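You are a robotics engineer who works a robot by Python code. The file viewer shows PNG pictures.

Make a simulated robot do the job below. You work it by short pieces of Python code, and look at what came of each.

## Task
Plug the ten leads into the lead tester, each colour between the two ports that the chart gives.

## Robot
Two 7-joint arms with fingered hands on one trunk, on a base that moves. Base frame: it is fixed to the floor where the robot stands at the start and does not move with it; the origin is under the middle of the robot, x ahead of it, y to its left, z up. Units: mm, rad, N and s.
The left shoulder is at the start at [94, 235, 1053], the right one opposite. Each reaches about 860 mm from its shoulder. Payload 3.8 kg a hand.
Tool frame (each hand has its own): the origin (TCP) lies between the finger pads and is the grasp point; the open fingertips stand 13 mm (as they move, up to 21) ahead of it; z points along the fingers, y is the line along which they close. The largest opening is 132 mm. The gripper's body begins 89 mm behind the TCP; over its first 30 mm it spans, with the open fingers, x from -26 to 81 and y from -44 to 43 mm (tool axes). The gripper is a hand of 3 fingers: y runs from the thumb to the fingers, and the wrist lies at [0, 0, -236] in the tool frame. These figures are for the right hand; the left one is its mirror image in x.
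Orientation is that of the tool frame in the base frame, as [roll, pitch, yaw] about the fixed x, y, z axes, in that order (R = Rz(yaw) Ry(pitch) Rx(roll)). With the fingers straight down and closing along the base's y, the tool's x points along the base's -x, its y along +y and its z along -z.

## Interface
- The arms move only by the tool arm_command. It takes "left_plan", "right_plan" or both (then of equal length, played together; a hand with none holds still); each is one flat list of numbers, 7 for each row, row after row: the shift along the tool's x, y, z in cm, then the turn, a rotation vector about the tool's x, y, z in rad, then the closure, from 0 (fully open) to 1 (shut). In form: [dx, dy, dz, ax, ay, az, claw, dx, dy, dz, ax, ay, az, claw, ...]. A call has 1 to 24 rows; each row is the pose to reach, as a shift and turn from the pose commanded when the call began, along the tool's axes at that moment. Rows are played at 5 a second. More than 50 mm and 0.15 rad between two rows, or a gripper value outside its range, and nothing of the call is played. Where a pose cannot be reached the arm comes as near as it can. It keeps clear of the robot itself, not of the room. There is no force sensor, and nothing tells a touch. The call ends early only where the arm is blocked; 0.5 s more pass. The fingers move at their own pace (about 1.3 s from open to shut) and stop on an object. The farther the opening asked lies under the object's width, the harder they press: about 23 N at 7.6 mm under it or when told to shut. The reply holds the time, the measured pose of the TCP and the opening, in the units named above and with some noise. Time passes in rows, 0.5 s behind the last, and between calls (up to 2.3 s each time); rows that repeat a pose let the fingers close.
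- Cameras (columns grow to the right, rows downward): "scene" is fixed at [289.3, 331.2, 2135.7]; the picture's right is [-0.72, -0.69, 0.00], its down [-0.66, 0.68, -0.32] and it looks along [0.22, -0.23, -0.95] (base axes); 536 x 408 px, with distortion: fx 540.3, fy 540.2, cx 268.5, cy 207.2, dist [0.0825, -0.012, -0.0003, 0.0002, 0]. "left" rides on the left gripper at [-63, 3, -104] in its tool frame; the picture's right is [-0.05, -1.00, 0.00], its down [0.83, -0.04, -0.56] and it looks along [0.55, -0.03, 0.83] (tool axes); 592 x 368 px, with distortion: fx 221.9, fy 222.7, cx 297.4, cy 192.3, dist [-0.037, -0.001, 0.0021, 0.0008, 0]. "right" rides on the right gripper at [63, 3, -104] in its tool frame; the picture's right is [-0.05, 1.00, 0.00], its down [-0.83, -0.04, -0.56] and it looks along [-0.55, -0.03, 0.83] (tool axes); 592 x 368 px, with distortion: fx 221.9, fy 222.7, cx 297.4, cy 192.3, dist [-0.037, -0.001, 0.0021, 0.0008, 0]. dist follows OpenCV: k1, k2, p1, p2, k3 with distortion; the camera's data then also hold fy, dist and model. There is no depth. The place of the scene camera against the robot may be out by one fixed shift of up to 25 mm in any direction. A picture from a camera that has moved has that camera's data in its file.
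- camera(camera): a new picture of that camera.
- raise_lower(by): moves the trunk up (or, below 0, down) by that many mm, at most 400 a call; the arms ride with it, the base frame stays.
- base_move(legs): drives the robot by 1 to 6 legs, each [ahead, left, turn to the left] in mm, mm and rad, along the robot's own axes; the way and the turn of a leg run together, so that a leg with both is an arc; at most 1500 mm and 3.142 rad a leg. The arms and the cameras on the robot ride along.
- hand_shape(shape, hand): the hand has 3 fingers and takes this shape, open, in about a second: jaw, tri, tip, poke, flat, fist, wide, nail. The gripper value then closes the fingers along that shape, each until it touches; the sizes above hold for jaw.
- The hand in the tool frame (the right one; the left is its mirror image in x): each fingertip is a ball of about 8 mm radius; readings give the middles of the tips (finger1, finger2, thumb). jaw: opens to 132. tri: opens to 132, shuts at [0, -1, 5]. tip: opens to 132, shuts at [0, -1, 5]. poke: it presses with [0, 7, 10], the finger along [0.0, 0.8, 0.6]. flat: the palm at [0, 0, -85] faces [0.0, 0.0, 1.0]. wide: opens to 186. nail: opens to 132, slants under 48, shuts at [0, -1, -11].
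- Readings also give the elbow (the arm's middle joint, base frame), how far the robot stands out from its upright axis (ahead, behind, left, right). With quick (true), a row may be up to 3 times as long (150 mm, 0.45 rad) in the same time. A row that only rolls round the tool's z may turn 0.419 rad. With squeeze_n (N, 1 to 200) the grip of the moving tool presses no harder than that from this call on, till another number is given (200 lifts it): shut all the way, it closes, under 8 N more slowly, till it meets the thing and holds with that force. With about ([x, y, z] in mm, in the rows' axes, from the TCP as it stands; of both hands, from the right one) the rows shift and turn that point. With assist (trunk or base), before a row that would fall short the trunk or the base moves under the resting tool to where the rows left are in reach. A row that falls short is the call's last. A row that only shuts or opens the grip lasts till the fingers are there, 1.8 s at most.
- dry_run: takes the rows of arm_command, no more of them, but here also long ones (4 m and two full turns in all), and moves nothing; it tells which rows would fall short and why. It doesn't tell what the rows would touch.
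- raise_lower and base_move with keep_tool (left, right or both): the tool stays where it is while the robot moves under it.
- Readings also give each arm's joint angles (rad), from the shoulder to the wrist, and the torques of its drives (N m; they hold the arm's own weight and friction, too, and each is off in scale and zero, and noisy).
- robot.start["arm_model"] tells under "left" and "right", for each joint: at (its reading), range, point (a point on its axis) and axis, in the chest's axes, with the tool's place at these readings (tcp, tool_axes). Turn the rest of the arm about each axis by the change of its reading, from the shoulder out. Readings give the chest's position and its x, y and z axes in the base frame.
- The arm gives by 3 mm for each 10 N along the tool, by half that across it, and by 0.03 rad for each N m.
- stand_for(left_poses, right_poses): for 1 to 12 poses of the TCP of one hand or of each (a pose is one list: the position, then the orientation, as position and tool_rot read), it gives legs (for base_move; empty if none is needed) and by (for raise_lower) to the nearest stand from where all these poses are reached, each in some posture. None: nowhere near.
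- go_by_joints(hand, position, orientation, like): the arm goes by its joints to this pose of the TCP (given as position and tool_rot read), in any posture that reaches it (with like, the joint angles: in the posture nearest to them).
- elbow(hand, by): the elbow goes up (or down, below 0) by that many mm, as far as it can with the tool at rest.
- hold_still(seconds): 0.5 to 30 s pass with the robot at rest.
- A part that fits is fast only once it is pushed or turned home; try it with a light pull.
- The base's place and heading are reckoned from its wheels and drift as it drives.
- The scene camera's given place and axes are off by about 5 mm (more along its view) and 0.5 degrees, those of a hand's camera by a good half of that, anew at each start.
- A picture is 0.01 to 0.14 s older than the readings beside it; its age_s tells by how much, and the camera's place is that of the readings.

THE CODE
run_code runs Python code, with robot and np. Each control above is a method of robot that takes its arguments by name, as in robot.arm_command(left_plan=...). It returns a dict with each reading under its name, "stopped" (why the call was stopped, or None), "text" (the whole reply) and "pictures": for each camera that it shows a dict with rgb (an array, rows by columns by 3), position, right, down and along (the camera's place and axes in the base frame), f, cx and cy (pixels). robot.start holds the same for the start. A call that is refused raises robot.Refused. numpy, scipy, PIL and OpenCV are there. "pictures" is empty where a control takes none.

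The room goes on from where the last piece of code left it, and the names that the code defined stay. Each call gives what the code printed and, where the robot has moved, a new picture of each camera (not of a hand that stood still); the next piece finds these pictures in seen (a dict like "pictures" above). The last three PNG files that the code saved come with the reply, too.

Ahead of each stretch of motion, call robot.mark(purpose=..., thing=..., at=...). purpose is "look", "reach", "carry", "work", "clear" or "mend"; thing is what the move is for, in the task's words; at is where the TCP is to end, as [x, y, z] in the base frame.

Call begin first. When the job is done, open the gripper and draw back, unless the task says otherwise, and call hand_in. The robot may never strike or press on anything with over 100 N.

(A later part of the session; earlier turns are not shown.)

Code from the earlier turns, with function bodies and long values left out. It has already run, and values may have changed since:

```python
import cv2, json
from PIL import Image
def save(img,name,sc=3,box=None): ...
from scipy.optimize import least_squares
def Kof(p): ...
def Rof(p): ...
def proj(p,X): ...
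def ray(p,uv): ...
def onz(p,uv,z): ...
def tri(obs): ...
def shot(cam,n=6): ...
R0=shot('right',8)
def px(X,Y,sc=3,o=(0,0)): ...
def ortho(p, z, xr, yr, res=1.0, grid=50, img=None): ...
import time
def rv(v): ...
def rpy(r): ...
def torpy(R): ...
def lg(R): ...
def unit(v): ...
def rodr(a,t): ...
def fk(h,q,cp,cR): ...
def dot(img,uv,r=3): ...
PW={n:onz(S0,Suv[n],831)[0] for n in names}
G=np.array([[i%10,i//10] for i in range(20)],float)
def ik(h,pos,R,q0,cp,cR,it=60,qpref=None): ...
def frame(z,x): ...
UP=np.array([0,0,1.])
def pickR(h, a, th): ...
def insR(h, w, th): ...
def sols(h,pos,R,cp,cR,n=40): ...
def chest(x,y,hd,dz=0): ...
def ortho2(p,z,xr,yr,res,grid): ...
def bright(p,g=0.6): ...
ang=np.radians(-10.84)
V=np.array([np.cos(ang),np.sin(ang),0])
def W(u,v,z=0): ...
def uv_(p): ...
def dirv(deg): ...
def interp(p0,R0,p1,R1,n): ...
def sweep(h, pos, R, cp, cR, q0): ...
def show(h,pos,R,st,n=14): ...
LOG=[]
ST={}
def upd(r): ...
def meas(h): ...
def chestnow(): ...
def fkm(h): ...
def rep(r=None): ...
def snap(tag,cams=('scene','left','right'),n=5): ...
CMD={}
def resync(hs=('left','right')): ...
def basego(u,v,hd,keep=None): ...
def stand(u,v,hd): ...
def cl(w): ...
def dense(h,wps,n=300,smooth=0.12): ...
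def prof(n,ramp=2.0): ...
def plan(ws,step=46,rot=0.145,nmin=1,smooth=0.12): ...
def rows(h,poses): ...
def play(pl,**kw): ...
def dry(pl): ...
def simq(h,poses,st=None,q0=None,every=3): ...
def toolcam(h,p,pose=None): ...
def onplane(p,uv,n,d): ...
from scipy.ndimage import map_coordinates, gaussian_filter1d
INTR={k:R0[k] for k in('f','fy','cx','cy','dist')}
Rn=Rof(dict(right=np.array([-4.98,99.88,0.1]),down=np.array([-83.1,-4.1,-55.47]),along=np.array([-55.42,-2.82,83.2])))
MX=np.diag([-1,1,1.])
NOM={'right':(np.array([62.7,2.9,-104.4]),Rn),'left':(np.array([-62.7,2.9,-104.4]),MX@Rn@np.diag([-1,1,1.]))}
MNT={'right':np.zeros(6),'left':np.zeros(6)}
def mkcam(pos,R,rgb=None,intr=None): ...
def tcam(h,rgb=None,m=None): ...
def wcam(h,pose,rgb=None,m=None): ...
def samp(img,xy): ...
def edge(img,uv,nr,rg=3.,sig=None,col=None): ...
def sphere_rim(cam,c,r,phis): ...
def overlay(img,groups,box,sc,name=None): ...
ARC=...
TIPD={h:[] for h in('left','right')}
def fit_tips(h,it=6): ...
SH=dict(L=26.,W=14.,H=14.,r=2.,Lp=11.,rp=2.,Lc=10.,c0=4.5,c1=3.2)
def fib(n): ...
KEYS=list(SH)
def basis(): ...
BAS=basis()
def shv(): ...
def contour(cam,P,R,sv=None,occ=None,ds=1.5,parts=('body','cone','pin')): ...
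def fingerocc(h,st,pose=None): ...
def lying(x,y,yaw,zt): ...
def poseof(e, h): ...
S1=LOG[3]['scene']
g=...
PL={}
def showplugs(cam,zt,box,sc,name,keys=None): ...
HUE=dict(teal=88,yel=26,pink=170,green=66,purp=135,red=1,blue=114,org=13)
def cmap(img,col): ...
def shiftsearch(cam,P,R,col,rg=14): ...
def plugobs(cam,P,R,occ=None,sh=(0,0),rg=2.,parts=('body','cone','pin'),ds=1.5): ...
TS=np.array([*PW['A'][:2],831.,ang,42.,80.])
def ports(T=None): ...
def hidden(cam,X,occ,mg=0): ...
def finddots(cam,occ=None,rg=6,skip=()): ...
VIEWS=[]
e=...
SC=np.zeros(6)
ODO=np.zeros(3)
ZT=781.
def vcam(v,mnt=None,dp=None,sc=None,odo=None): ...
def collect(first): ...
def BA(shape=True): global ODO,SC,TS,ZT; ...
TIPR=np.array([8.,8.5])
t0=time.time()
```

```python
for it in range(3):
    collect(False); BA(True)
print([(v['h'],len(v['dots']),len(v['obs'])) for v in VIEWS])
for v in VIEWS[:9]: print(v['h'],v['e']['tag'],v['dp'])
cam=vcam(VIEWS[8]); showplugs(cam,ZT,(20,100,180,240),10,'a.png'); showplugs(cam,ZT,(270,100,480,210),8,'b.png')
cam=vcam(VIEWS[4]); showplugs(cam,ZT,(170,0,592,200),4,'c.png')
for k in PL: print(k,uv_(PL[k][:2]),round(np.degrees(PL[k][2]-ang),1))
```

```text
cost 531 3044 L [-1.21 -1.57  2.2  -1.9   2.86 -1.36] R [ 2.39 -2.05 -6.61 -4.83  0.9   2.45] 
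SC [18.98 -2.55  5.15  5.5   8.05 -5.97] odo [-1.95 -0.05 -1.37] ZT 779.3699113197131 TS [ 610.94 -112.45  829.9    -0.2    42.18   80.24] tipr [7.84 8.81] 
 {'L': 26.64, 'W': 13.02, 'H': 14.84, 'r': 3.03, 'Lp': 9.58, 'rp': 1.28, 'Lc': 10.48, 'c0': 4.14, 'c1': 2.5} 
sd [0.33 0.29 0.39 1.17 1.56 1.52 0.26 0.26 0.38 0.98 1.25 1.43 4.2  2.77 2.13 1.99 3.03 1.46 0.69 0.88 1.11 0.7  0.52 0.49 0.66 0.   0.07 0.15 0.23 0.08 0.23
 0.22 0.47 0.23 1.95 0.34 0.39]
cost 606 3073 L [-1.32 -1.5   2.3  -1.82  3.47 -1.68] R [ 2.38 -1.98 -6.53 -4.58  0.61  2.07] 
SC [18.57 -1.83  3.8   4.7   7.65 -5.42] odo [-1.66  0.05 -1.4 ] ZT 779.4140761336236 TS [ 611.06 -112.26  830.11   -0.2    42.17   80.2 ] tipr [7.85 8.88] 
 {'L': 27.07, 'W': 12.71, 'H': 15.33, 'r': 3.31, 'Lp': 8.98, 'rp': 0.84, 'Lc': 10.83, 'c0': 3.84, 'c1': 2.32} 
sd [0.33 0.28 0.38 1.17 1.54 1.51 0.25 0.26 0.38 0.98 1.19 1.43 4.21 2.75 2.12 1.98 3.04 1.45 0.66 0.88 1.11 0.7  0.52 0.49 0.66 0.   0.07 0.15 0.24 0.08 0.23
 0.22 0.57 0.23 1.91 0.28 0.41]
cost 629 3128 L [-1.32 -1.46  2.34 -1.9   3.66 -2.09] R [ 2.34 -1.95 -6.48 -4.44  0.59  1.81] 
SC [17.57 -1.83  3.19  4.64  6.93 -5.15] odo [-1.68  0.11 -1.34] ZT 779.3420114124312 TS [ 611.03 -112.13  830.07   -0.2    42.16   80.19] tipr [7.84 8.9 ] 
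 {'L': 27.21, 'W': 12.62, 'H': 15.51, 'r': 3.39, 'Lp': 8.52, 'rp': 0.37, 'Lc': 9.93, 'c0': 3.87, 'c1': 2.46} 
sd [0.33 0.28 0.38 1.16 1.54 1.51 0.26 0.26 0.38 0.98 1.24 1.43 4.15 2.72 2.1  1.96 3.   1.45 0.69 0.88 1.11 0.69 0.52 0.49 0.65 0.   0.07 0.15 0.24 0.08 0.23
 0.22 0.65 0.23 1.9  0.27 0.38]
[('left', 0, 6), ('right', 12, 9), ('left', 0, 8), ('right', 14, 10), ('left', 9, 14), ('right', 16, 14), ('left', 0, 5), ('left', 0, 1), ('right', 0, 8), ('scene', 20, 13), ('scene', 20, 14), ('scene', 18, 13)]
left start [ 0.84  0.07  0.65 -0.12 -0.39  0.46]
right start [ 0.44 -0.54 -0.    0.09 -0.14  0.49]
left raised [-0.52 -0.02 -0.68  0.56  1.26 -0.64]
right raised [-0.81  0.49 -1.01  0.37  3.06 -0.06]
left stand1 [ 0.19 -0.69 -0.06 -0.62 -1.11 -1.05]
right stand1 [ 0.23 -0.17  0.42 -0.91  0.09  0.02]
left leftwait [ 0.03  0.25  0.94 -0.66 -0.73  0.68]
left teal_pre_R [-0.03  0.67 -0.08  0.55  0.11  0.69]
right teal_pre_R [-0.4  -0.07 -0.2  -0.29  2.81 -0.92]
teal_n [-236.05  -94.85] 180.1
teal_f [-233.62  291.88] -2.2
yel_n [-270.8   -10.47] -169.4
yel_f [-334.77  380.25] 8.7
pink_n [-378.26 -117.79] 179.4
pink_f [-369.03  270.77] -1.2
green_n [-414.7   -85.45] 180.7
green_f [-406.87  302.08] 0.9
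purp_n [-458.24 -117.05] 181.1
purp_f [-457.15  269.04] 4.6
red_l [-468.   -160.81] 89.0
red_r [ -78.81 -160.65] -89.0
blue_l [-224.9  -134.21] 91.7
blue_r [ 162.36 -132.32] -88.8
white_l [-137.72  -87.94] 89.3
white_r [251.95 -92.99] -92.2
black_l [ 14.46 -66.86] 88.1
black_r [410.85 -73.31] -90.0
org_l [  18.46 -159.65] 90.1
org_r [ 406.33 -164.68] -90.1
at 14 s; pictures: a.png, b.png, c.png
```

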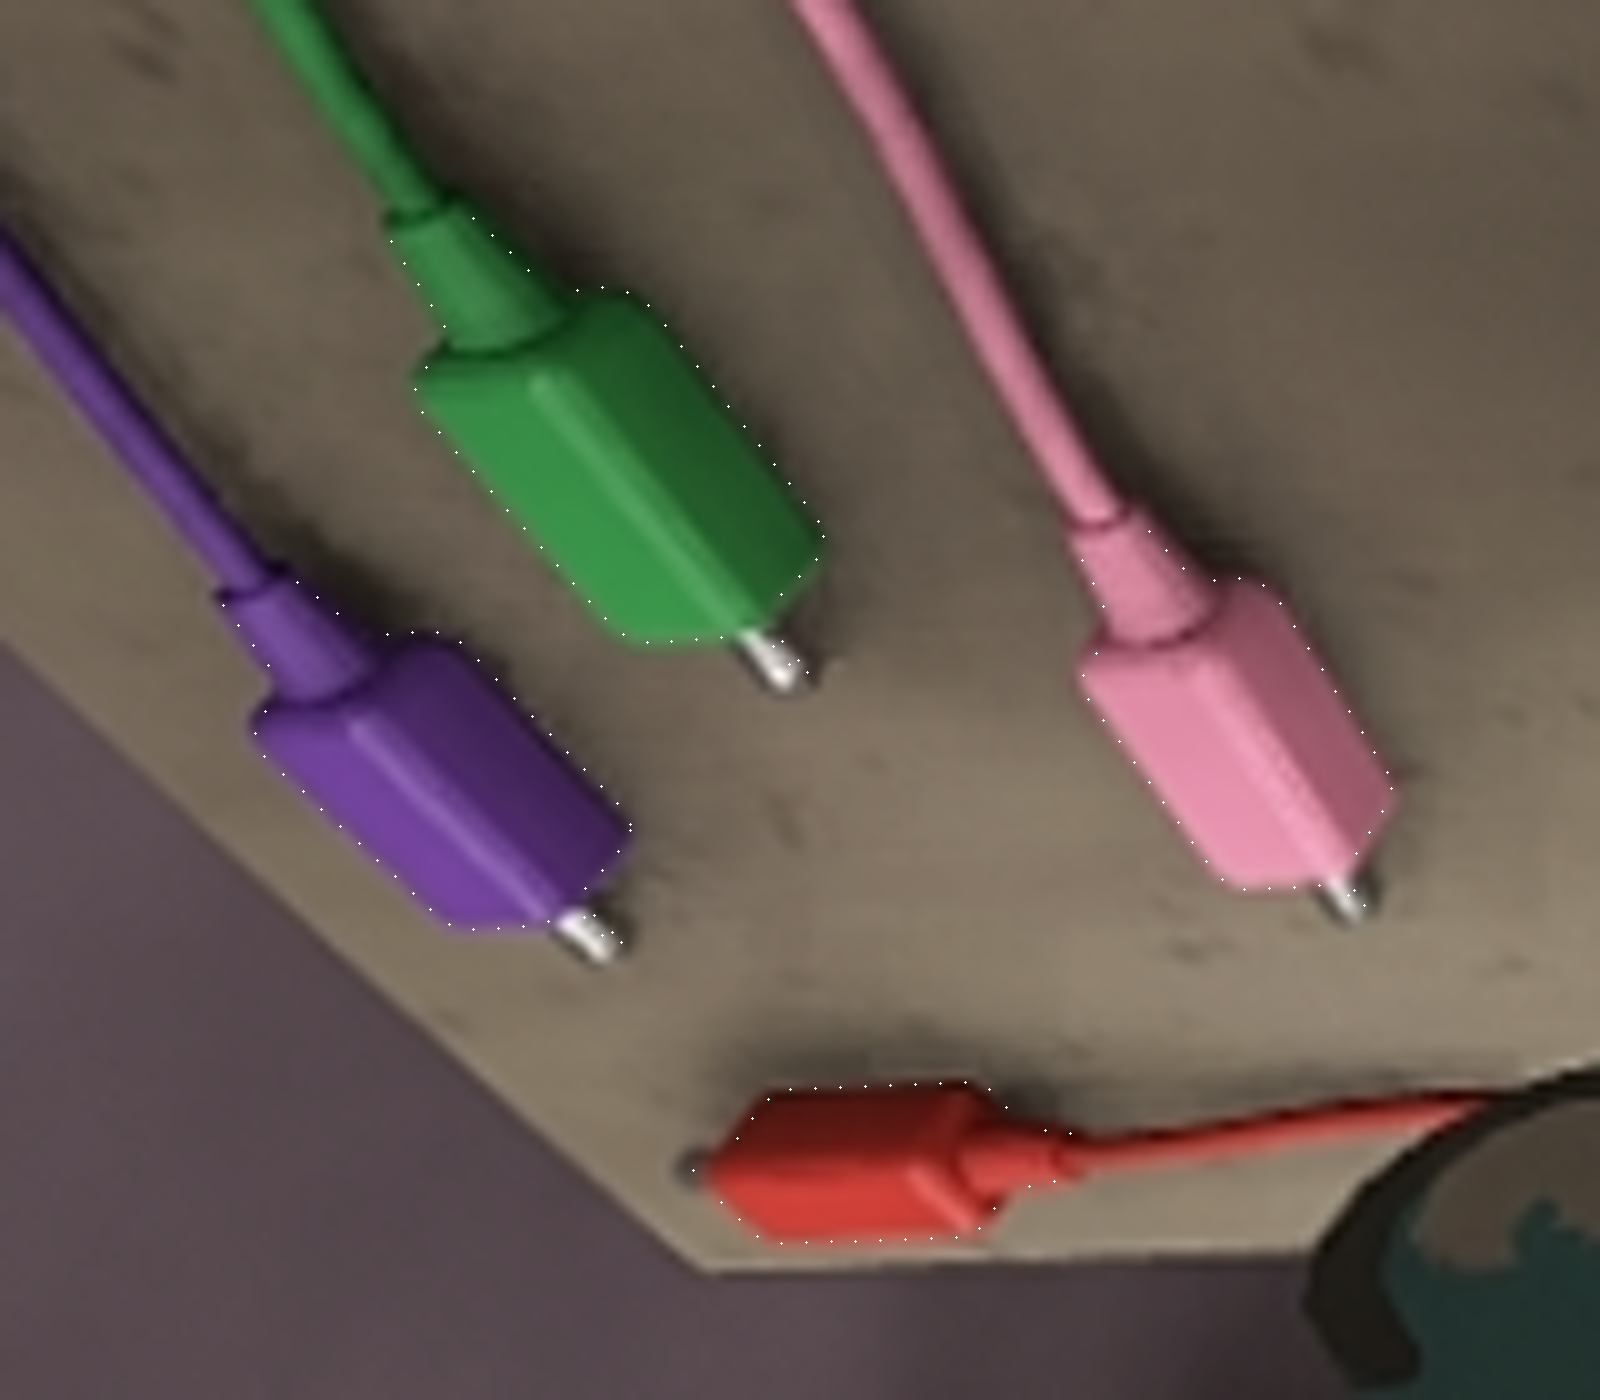

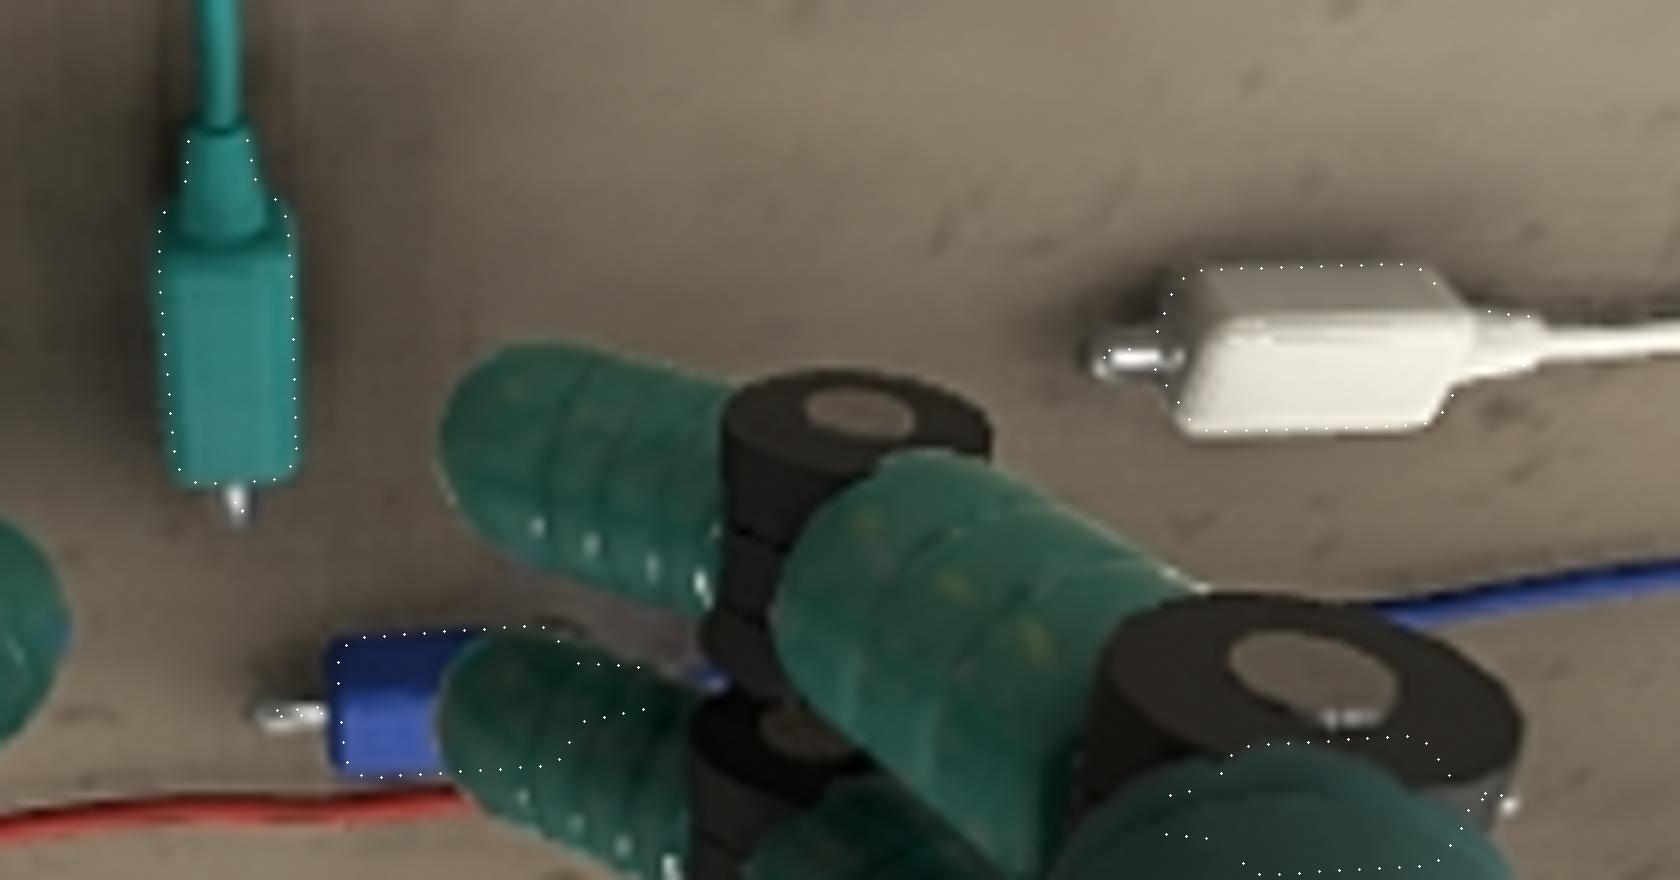

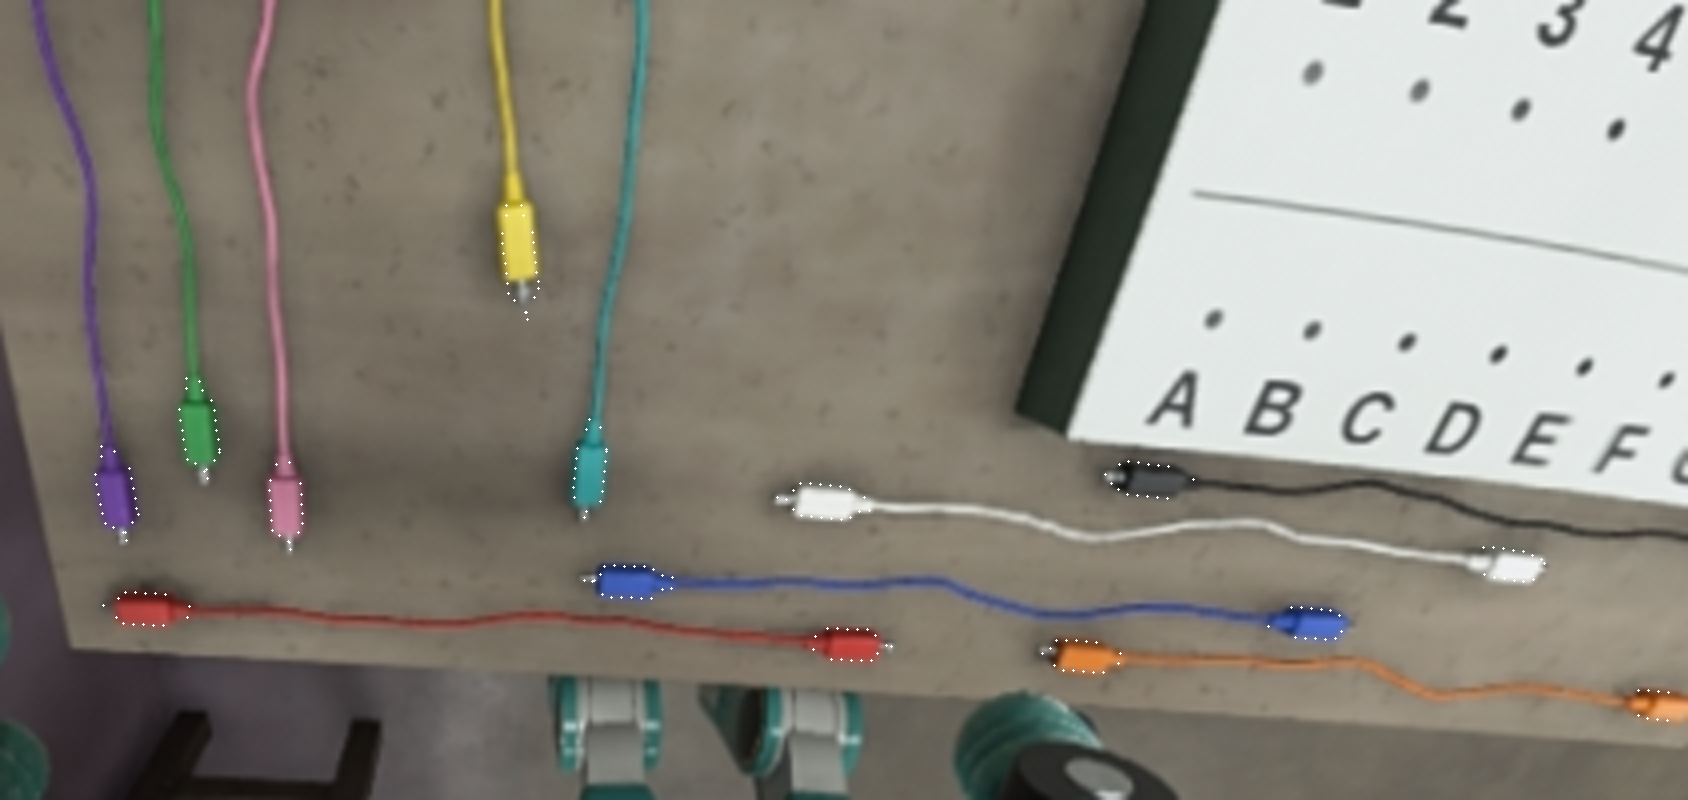

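```python
SH.update(L=26.5,W=13.7,H=14.,r=2.2,Lp=11.5,rp=1.75,Lc=10.5,c0=4.2,c1=2.9)
ZT=779.7
def fitpose(cams,P,R,free='xyw',col=None,occs=None,prior=None,its=(3,2,1.5,1.5),search=12,parts=('body','cone')):
    # free: 'xyw' lying on a plane, or 'all'
    occs=occs or [None]*len(cams); P=np.array(P,float); P0,R0_=P.copy(),R.copy(); sv=shv()
    def ap(x,P,R):
        if free=='xyw': return P+[x[0],x[1],0],rv([0,0,x[2]/30])@R
        c=P-13*R[:,0]; Rn=R@rv(x[3:]/30); return c+R@x[:3]+13*Rn[:,0],Rn
    for k,rg in enumerate(its):
        ob=[]
        for cam,occ in zip(cams,occs):
            sh=(0,0)
            if k==0 and col: sh,s=shiftsearch(cam,P,R,col,search)
            ob.append(plugobs(cam,P,R,occ,sh,rg,parts,1.))
        def f(x):
            Pn,Rn=ap(x,P,R); res=[((proj(c,(o[0]@sv)@Rn.T+Pn)-o[1])*o[2]).sum(1)*o[3]/.5 for c,o in zip(cams,ob) if o is not None]
            rr=np.concatenate(res); rr=np.sign(rr)*np.sqrt(np.log1p(rr**2)) if k else np.sign(rr)*np.sqrt(2*(np.sqrt(1+rr**2)-1))
            pr=x*1e-3 if prior is None else np.r_[R0_.T@((Pn-13*Rn[:,0])-(P0-13*R0_[:,0])),np.degrees(lg(R0_.T@Rn))]/prior
            return np.r_[rr,pr]
        s=least_squares(f,np.zeros(3 if free=='xyw' else 6)); P,R=ap(s.x,P,R)
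    sd=np.sqrt(np.diag(np.linalg.pinv(s.jac.T@s.jac)))
    return P,R,dict(rms=round(float(np.sqrt(np.mean(s.fun**2))),2),n=len(s.fun),sd=sd.round(2))
def crop(cam,P,R,occ=None,half=38,sc=8,extra=(),col=(255,255,255)):
    c=proj(cam,P-10*R[:,0])[0].round().astype(int); Hh,Ww=cam['rgb'].shape[:2]
    x0=int(np.clip(c[0]-half,0,Ww-2*half)); y0=int(np.clip(c[1]-half,0,Hh-2*half))
    return overlay(cam['rgb'],[(contour(cam,P,R,occ=occ,ds=2.5)[1],col)]+list(extra),(x0,y0,x0+2*half,y0+2*half),sc)
def look_lying(h,e,key,search=12):
    pose=poseof(e,h); cam=wcam(h,pose,e[h]['rgb']); occ=fingerocc(h,e['st'],pose)
    P,R,inf=fitpose([cam],*lying(*PL[key],ZT),col=key.split('_')[0],occs=[occ],search=search)
    PL[key]=np.r_[P[:2],np.arctan2(R[1,0],R[0,0])]
    print(key,uv_(P),round(np.degrees(PL[key][2]-ang),1),inf,'in tool',pose[1].T@(P-pose[0]))
    return crop(cam,P,R,occ,col=(255,0,0) if 'white' in key else (255,255,255))
def grasp_pose(h,key,s=9.5,th=th,dz=-0.7,yaw=0.):
    x,y,w=PL[key]; a=np.array([np.cos(w),np.sin(w),0]); R=pickR(h,rv([0,0,yaw])@a,th); sx=1 if h=='right' else -1
    fp=R@[-12*sx,0,5]; fc=R@[12*sx,0,5]
    p=np.array([x,y,0])-a*(s+fp@a)+R[:,1]*0.5; p[2]=ZT+8-fc[2]+dz
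    return p,R
e=LOG[-1]; im=look_lying('right',e,'teal_n'); Image.fromarray(im).save('a.png')
p,R=grasp_pose('right','teal_n'); print(p,CMD['right'][0],poseof(e,'right')[0])
def corr(h,e):
    # what to add to a wanted true pose to get the pose to command
    p,R=poseof(e,h); return CMD[h][0]-p,CMD[h][1]@R.T
dp,dR=corr('right',e); print(dp,lg(dR)*1000)
robot.mark(purpose='reach',thing='teal lead, near plug',at=p.tolist())
r=play(plan({'right':[(p+dp,dR@R,cl(26))]},step=25,nmin=4)); rep(r)
e=snap('teal_at_R',('right',)); print(poseof(e,'right')[0]-p); im2=look_lying('right',e,'teal_n'); Image.fromarray(np.hstack([im,im2])).save('a.png'); print(ST['right_fingertips'],ST['right_joint torques'])
```

```text
teal_n [-236.5   -94.75] 179.5 {'rms': 0.37, 'n': 100, 'sd': array([0.15, 0.11, 0.17])} in tool [-14.09  -1.48  63.91]
[577.99 130.19 794.39] [581.86 129.65 847.8 ] [582.52 128.83 846.34]
[-0.66  0.82  1.46] [ 4.59  0.67 -1.22]
right rows 4 err [ 0.3 -2.3  1.2] [-11.   0.   3.]
stopped: None t 15.1
left uvz [-380.2   80.6  970. ] w 29.9 q [ 1.63  1.3  -1.26  1.62  1.54 -1.41 -0.69] elb [-535. -219. 1205.]
right uvz [-234.3  -72.6  797. ] w 26.7 q [ 1.83 -0.06 -1.66  0.79  1.94 -1.32  2.73] elb [  16. -153. 1122.]
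base uv [ -63. -481.] hd 0.2 chest [147.5, 33.4, 1155.5] out [593.0, 280.0, 546.0, 320.0]
[-1.27 -1.16  2.79]
teal_n [-235.66  -95.24] 179.4 {'rms': 0.52, 'n': 119, 'sd': array([0.12, 0.09, 0.13])} in tool [-19.09  -1.12  14.76]
[[11.8, 20.9, 5.2], [-12.3, 20.5, 6.2], [0.3, -21.9, 4.6]] [9.42, 2.07, 3.04, -0.49, 0.02, 0.64, 0.03]
at 15 s; pictures: scene, right, a.png
```

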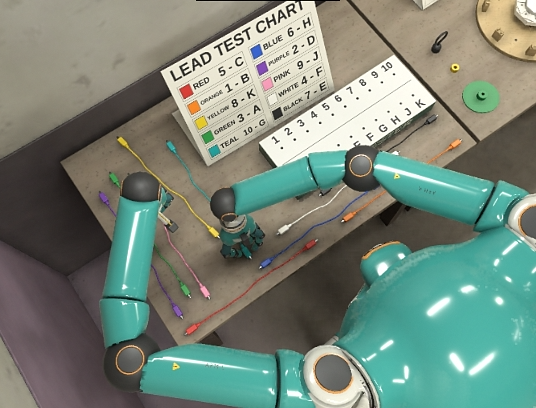

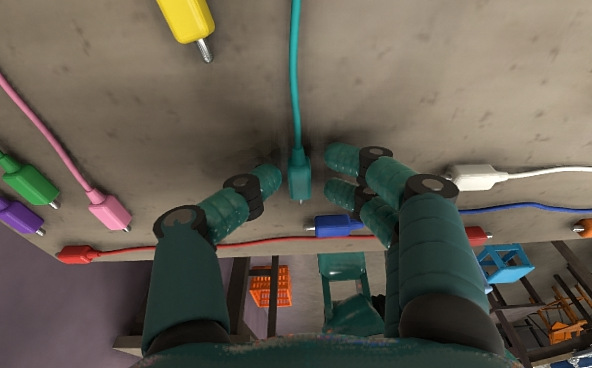

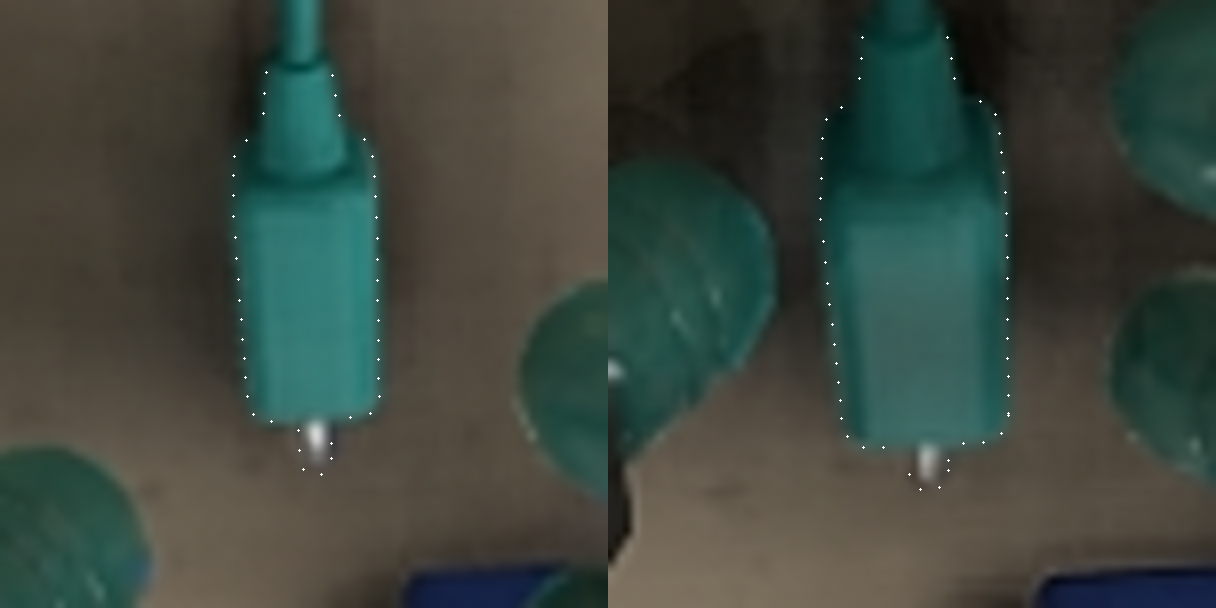

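```python
for e in LOG[-3:]: print(e['tag'],e['st']['right_joint torques'],e['st']['right_joint angles'],e['st']['right_fingertips'],e['st']['right_position'],poseof(e,'right')[0] if 'right' in e else '')
t,TR,P,A=fkm('right'); print(t); Jv=np.cross(A,t-P)/1000; print(Jv)
dt=np.array(LOG[-1]['st']['right_joint torques'])-np.array(LOG[-2]['st']['right_joint torques']); print(dt,np.linalg.lstsq(Jv,-dt,rcond=None)[0])
e=LOG[-1]; save(e['right']['rgb'],'a.png',10,(230,125,390,225))
# plug depth from its size alone, and from both views
cams=[wcam('right',poseof(e,'right'),e['right']['rgb']) for e in LOG[-2:]]
P,R,inf=fitpose(cams,*lying(*PL['teal_n'],ZT),free='all',prior=np.array([9,9,9,1,1,9.])); print(P,inf)
P,R,inf=fitpose(cams[1:],*lying(*PL['teal_n'],ZT),free='all',prior=np.array([9,9,9,1,1,9.])); print(P,inf)
```

```text
leftwait [8.75, 2.43, 4.24, -1.51, 0.04, 0.08, 0.03] [1.941, 0.929, -0.691, 2.117, 2.192, -1.986, 0.262] [[12.1, 74.2, 4.9], [-11.8, 74.3, 4.7], [0.1, -74.9, 3.9]] [402.1, -118.6, 1170.7] 
teal_pre_R [11.26, 4.34, 4.57, -0.49, 0.17, 0.06, -0.03] [1.916, -0.009, -1.63, 0.85, 1.993, -1.372, 2.742] [[12.0, 21.8, 5.1], [-11.7, 21.9, 4.9], [-0.5, -22.8, 4.4]] [582.7, 129.3, 846.0] [582.52 128.83 846.34]
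teal_at_R [9.42, 2.07, 3.04, -0.49, 0.02, 0.64, 0.03] [1.826, -0.063, -1.658, 0.785, 1.941, -1.321, 2.726] [[11.8, 20.9, 5.2], [-12.3, 20.5, 6.2], [0.3, -21.9, 4.6]] [577.6, 128.7, 797.0] [576.71 129.03 797.17]
[576.97 129.85 797.29]
[[ 0.26  0.09  0.39]
 [ 0.43 -0.43  0.1 ]
 [-0.05  0.31  0.22]
 [-0.33  0.13 -0.04]
 [-0.18  0.13  0.04]
 [ 0.13  0.19 -0.02]
 [-0.   -0.    0.  ]]
[-1.84 -2.27 -1.53  0.   -0.15  0.58  0.06] [-0.86 -2.87  7.28]
[556.03 134.45 787.05] {'rms': 0.87, 'n': 222, 'sd': array([0.37, 0.06, 0.43, 0.36, 0.46, 0.15])}
[555.83 134.31 786.92] {'rms': 0.51, 'n': 122, 'sd': array([0.43, 0.06, 0.46, 0.36, 0.46, 0.14])}
at 15 s; pictures: a.png
```

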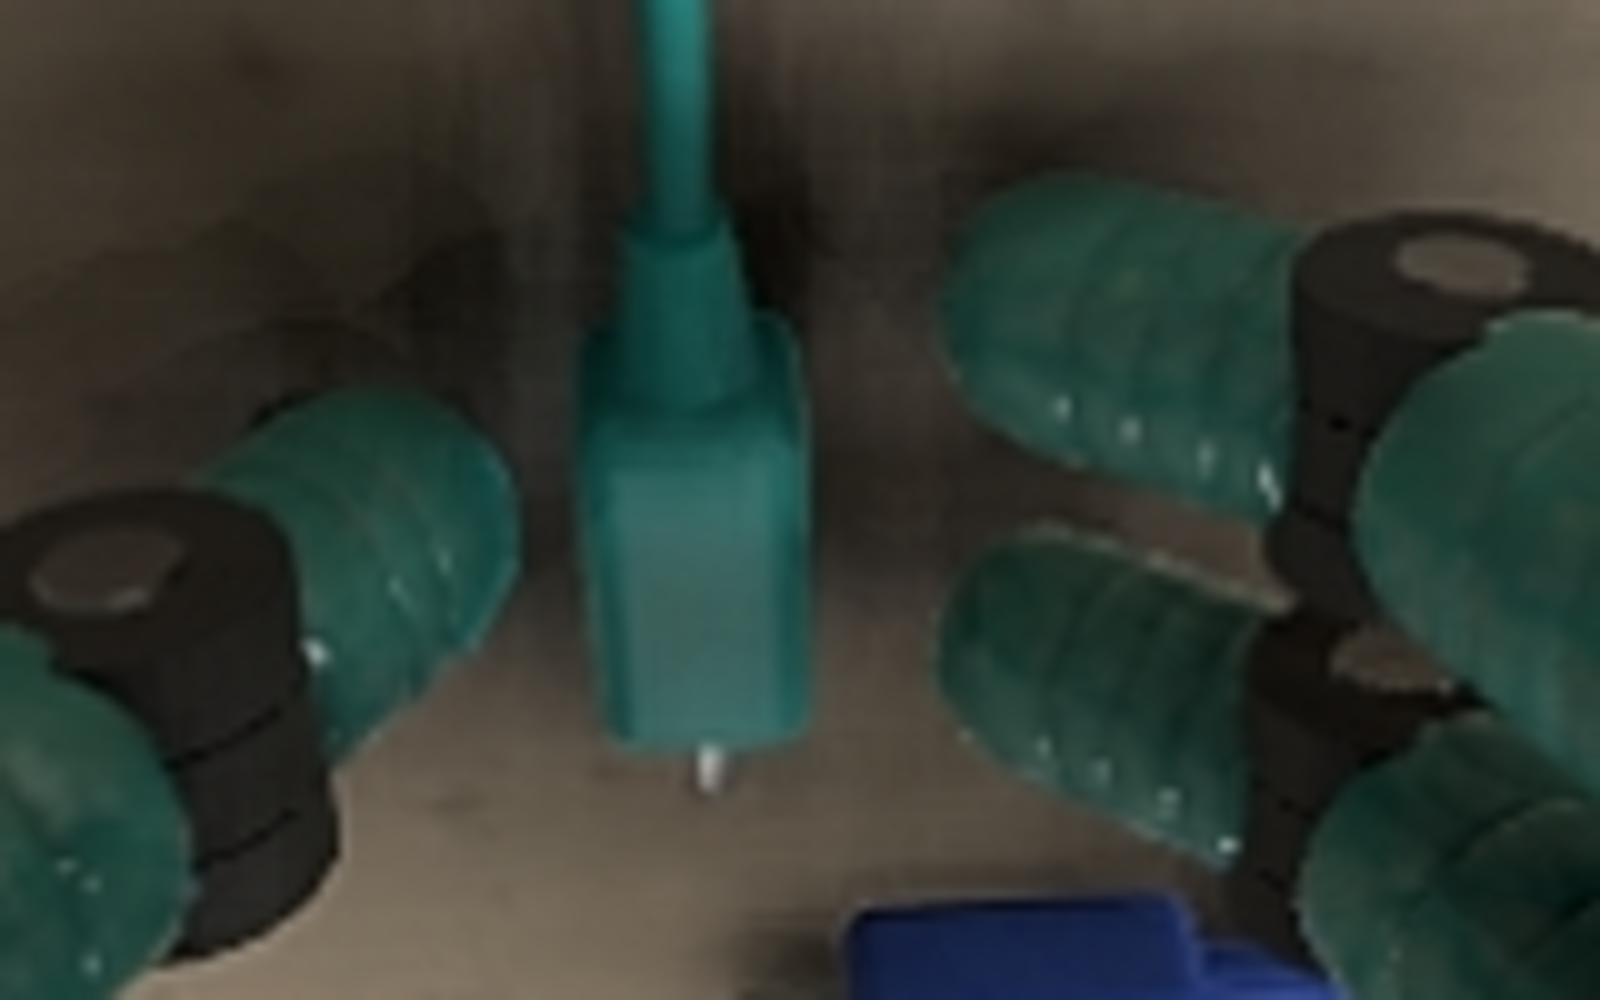

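```python
ZT=780.5; ZC=789.8
def grasp_pose(h,key,s=9.5,th=th,dz=-0.7,yaw=0.):
    x,y,w=PL[key]; a=np.array([np.cos(w),np.sin(w),0]); R=pickR(h,rv([0,0,yaw])@a,th); sx=1 if h=='right' else -1
    fp=R@[-12*sx,0,5]; fc=R@[12*sx,0,5]
    p=np.array([x,y,0])-a*(s+fp@a)+R[:,1]*0.5; p[2]=ZC-fc[2]+dz
    return p,R
TH={'right':np.radians(8),'left':np.radians(11)}
e=LOG[-1]; look_lying('right',e,'teal_n')
p,R=grasp_pose('right','teal_n',th=TH['right'])
dp=np.array([-0.3,1.2,0.9]); dR=rv([.005,0,-.002])
print(p+dp-CMD['right'][0])
robot.mark(purpose='reach',thing='teal lead, near plug',at=p.tolist())
P_=(p+dp,dR@R)
pl={'right':[(*P_,cl(22)),(*P_,cl(18)),(*P_,1.0)]}
r=play(pl,squeeze_n=20); rep(r)
e=snap('teal_grip_R',('right','left')); print(poseof(e,'right')[0]-p,ST['right_fingertips'],ST['right_joint torques'])
save(e['right']['rgb'],'a.png',10,(230,125,390,225))
```

```text
teal_n [-235.69  -94.51] 179.3 {'rms': 0.53, 'n': 121, 'sd': array([0.12, 0.09, 0.13])} in tool [-18.55  -1.15  13.83]
[ 0.22 -0.49  0.77]
right rows 3 err [ 0.4  0.3 -0.6] [-2.  6. -2.]
stopped: None t 16.5
left uvz [-380.    80.4  970.4] w 29.9 q [ 1.63  1.3  -1.26  1.62  1.54 -1.41 -0.69] elb [-535. -219. 1205.]
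right uvz [-236.4  -72.6  796. ] w 15.4 q [ 1.86 -0.03 -1.71  0.9   1.93 -1.24  2.82] elb [  22. -149. 1135.]
base uv [ -63. -481.] hd 0.2 chest [148.2, 34.1, 1155.1] out [593.0, 280.0, 546.0, 319.0]
[-0.26  1.52  0.11] [[11.4, 12.8, 3.0], [-11.8, 12.9, 3.5], [0.5, -11.4, 1.7]] [11.01, 3.15, 3.74, -0.53, 0.09, -0.05, 0.04]
at 17 s; pictures: scene, right, a.png
```

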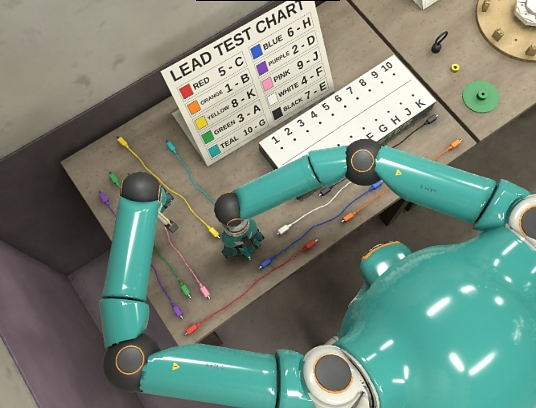

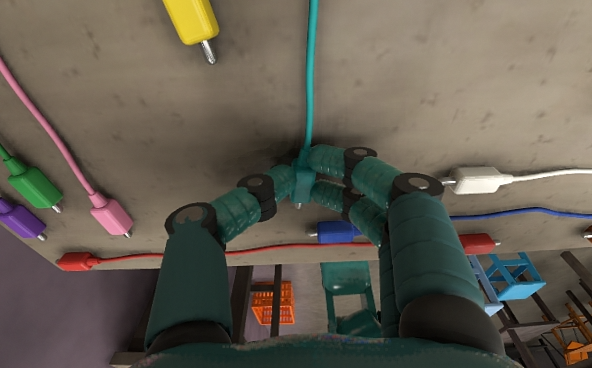

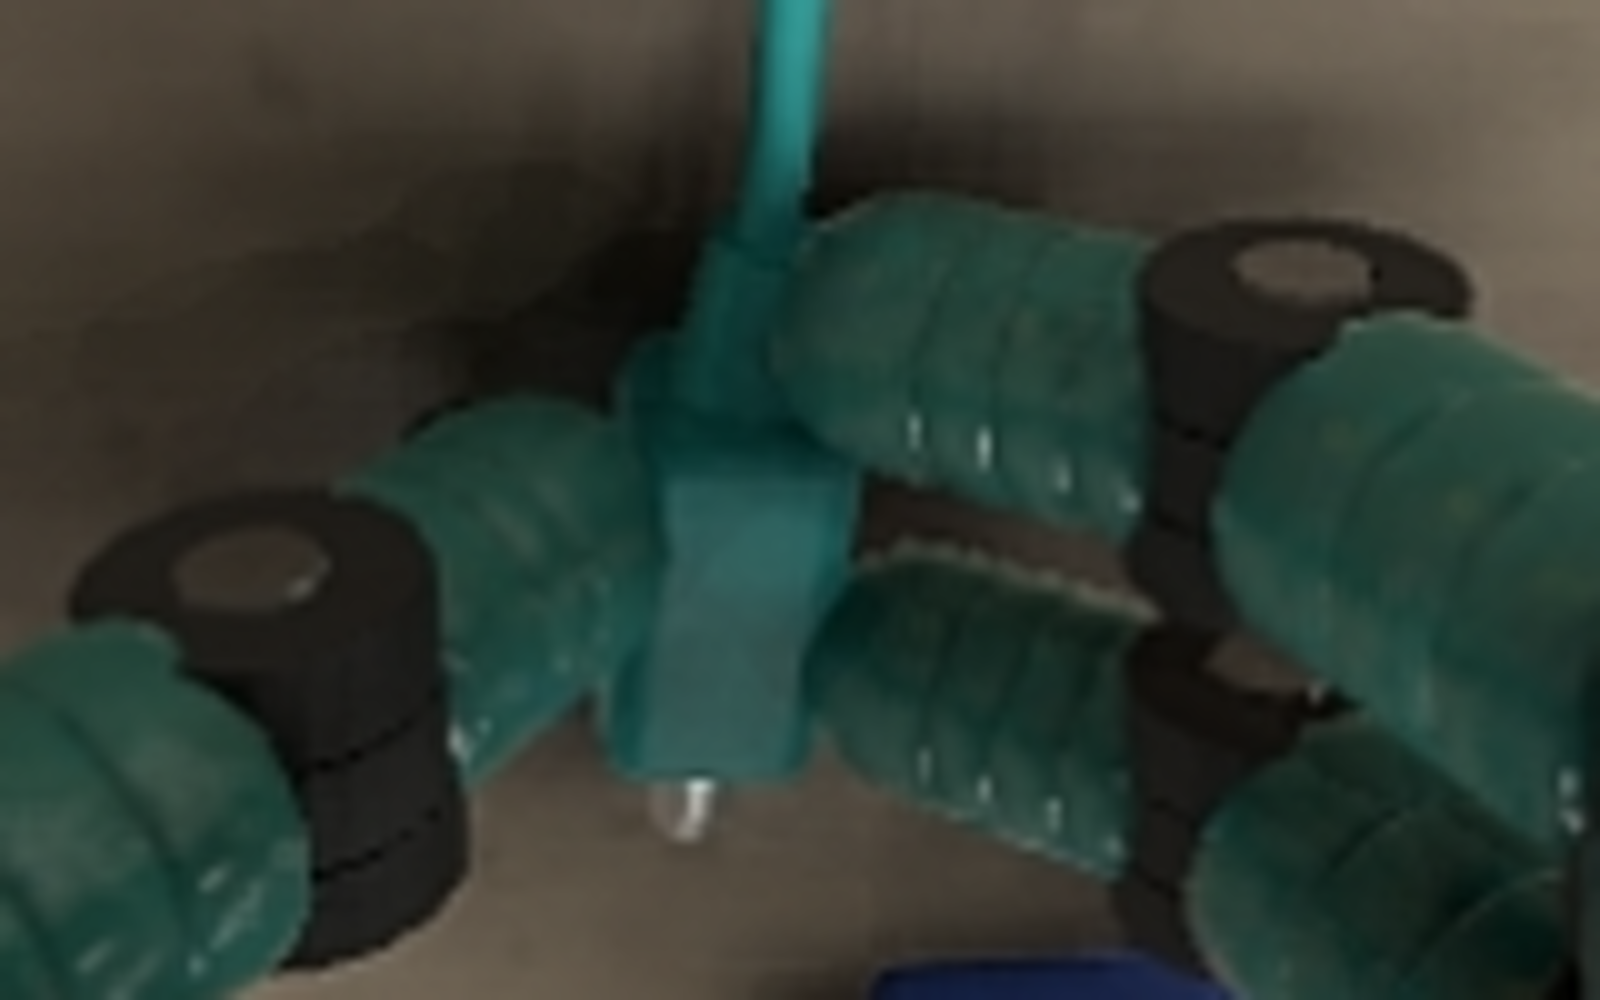

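```python
p0,R0c=CMD['right']
pe=W(-75,-215,865); Re=pickR('right',dirv(200),np.radians(0))
pl=plan({'right':[(p0+[0,0,35]-5*V,R0c),(pe,Re)]},step=26)
dry(pl); simq('right',pl['right'])
robot.mark(purpose='carry',thing='teal lead',at=pe.tolist())
r=play(pl); rep(r)
e=snap('teal_drag'); print(ST['right_fingertips'])
save(e['right']['rgb'],'a.png',10,(230,125,390,225)); save(e['scene']['rgb'],'b.png',5,(120,110,400,330))
```

```text
dry 12 rows: every row is in reach
   right 0 [ 1.88 -0.01 -1.71  0.93  1.93 -1.24  2.83] 0.000 [  27. -145. 1139.]
   right 3 [ 1.97  0.16 -1.7   1.31  1.89 -1.18  2.97] 0.000 [  69. -125. 1183.]
   right 6 [ 2.27  0.27 -1.99  1.74  2.04 -0.81  3.  ] 0.000 [  77. -142. 1282.]
   right 9 [ 2.58  0.23 -2.22  2.09  2.1  -0.43  3.  ] 0.000 [  50. -197. 1362.]
   right 11 [ 2.67  0.2  -2.27  2.17  2.1  -0.33  3.  ] 0.000 [  37. -217. 1379.]
right rows 12 err [-0.2 -0.6 -0.1] [-2.  1. -3.]
stopped: None t 19.3
left uvz [-380.1   80.5  970.2] w 29.9 q [ 1.64  1.3  -1.28  1.61  1.54 -1.4  -0.7 ] elb [-537. -220. 1211.]
right uvz [ -74.4 -215.1  864.9] w 13.5 q [ 2.65  0.2  -2.26  2.17  2.09 -0.33  3.01] elb [  39. -214. 1378.]
base uv [ -63. -481.] hd 0.2 chest [148.3, 34.3, 1157.3] out [593.0, 280.0, 546.0, 308.0]
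[[11.9, 10.0, 3.7], [-11.9, 12.6, 5.7], [0.5, -11.4, 1.7]]
at 19 s; pictures: scene, right, a.png, b.png
```

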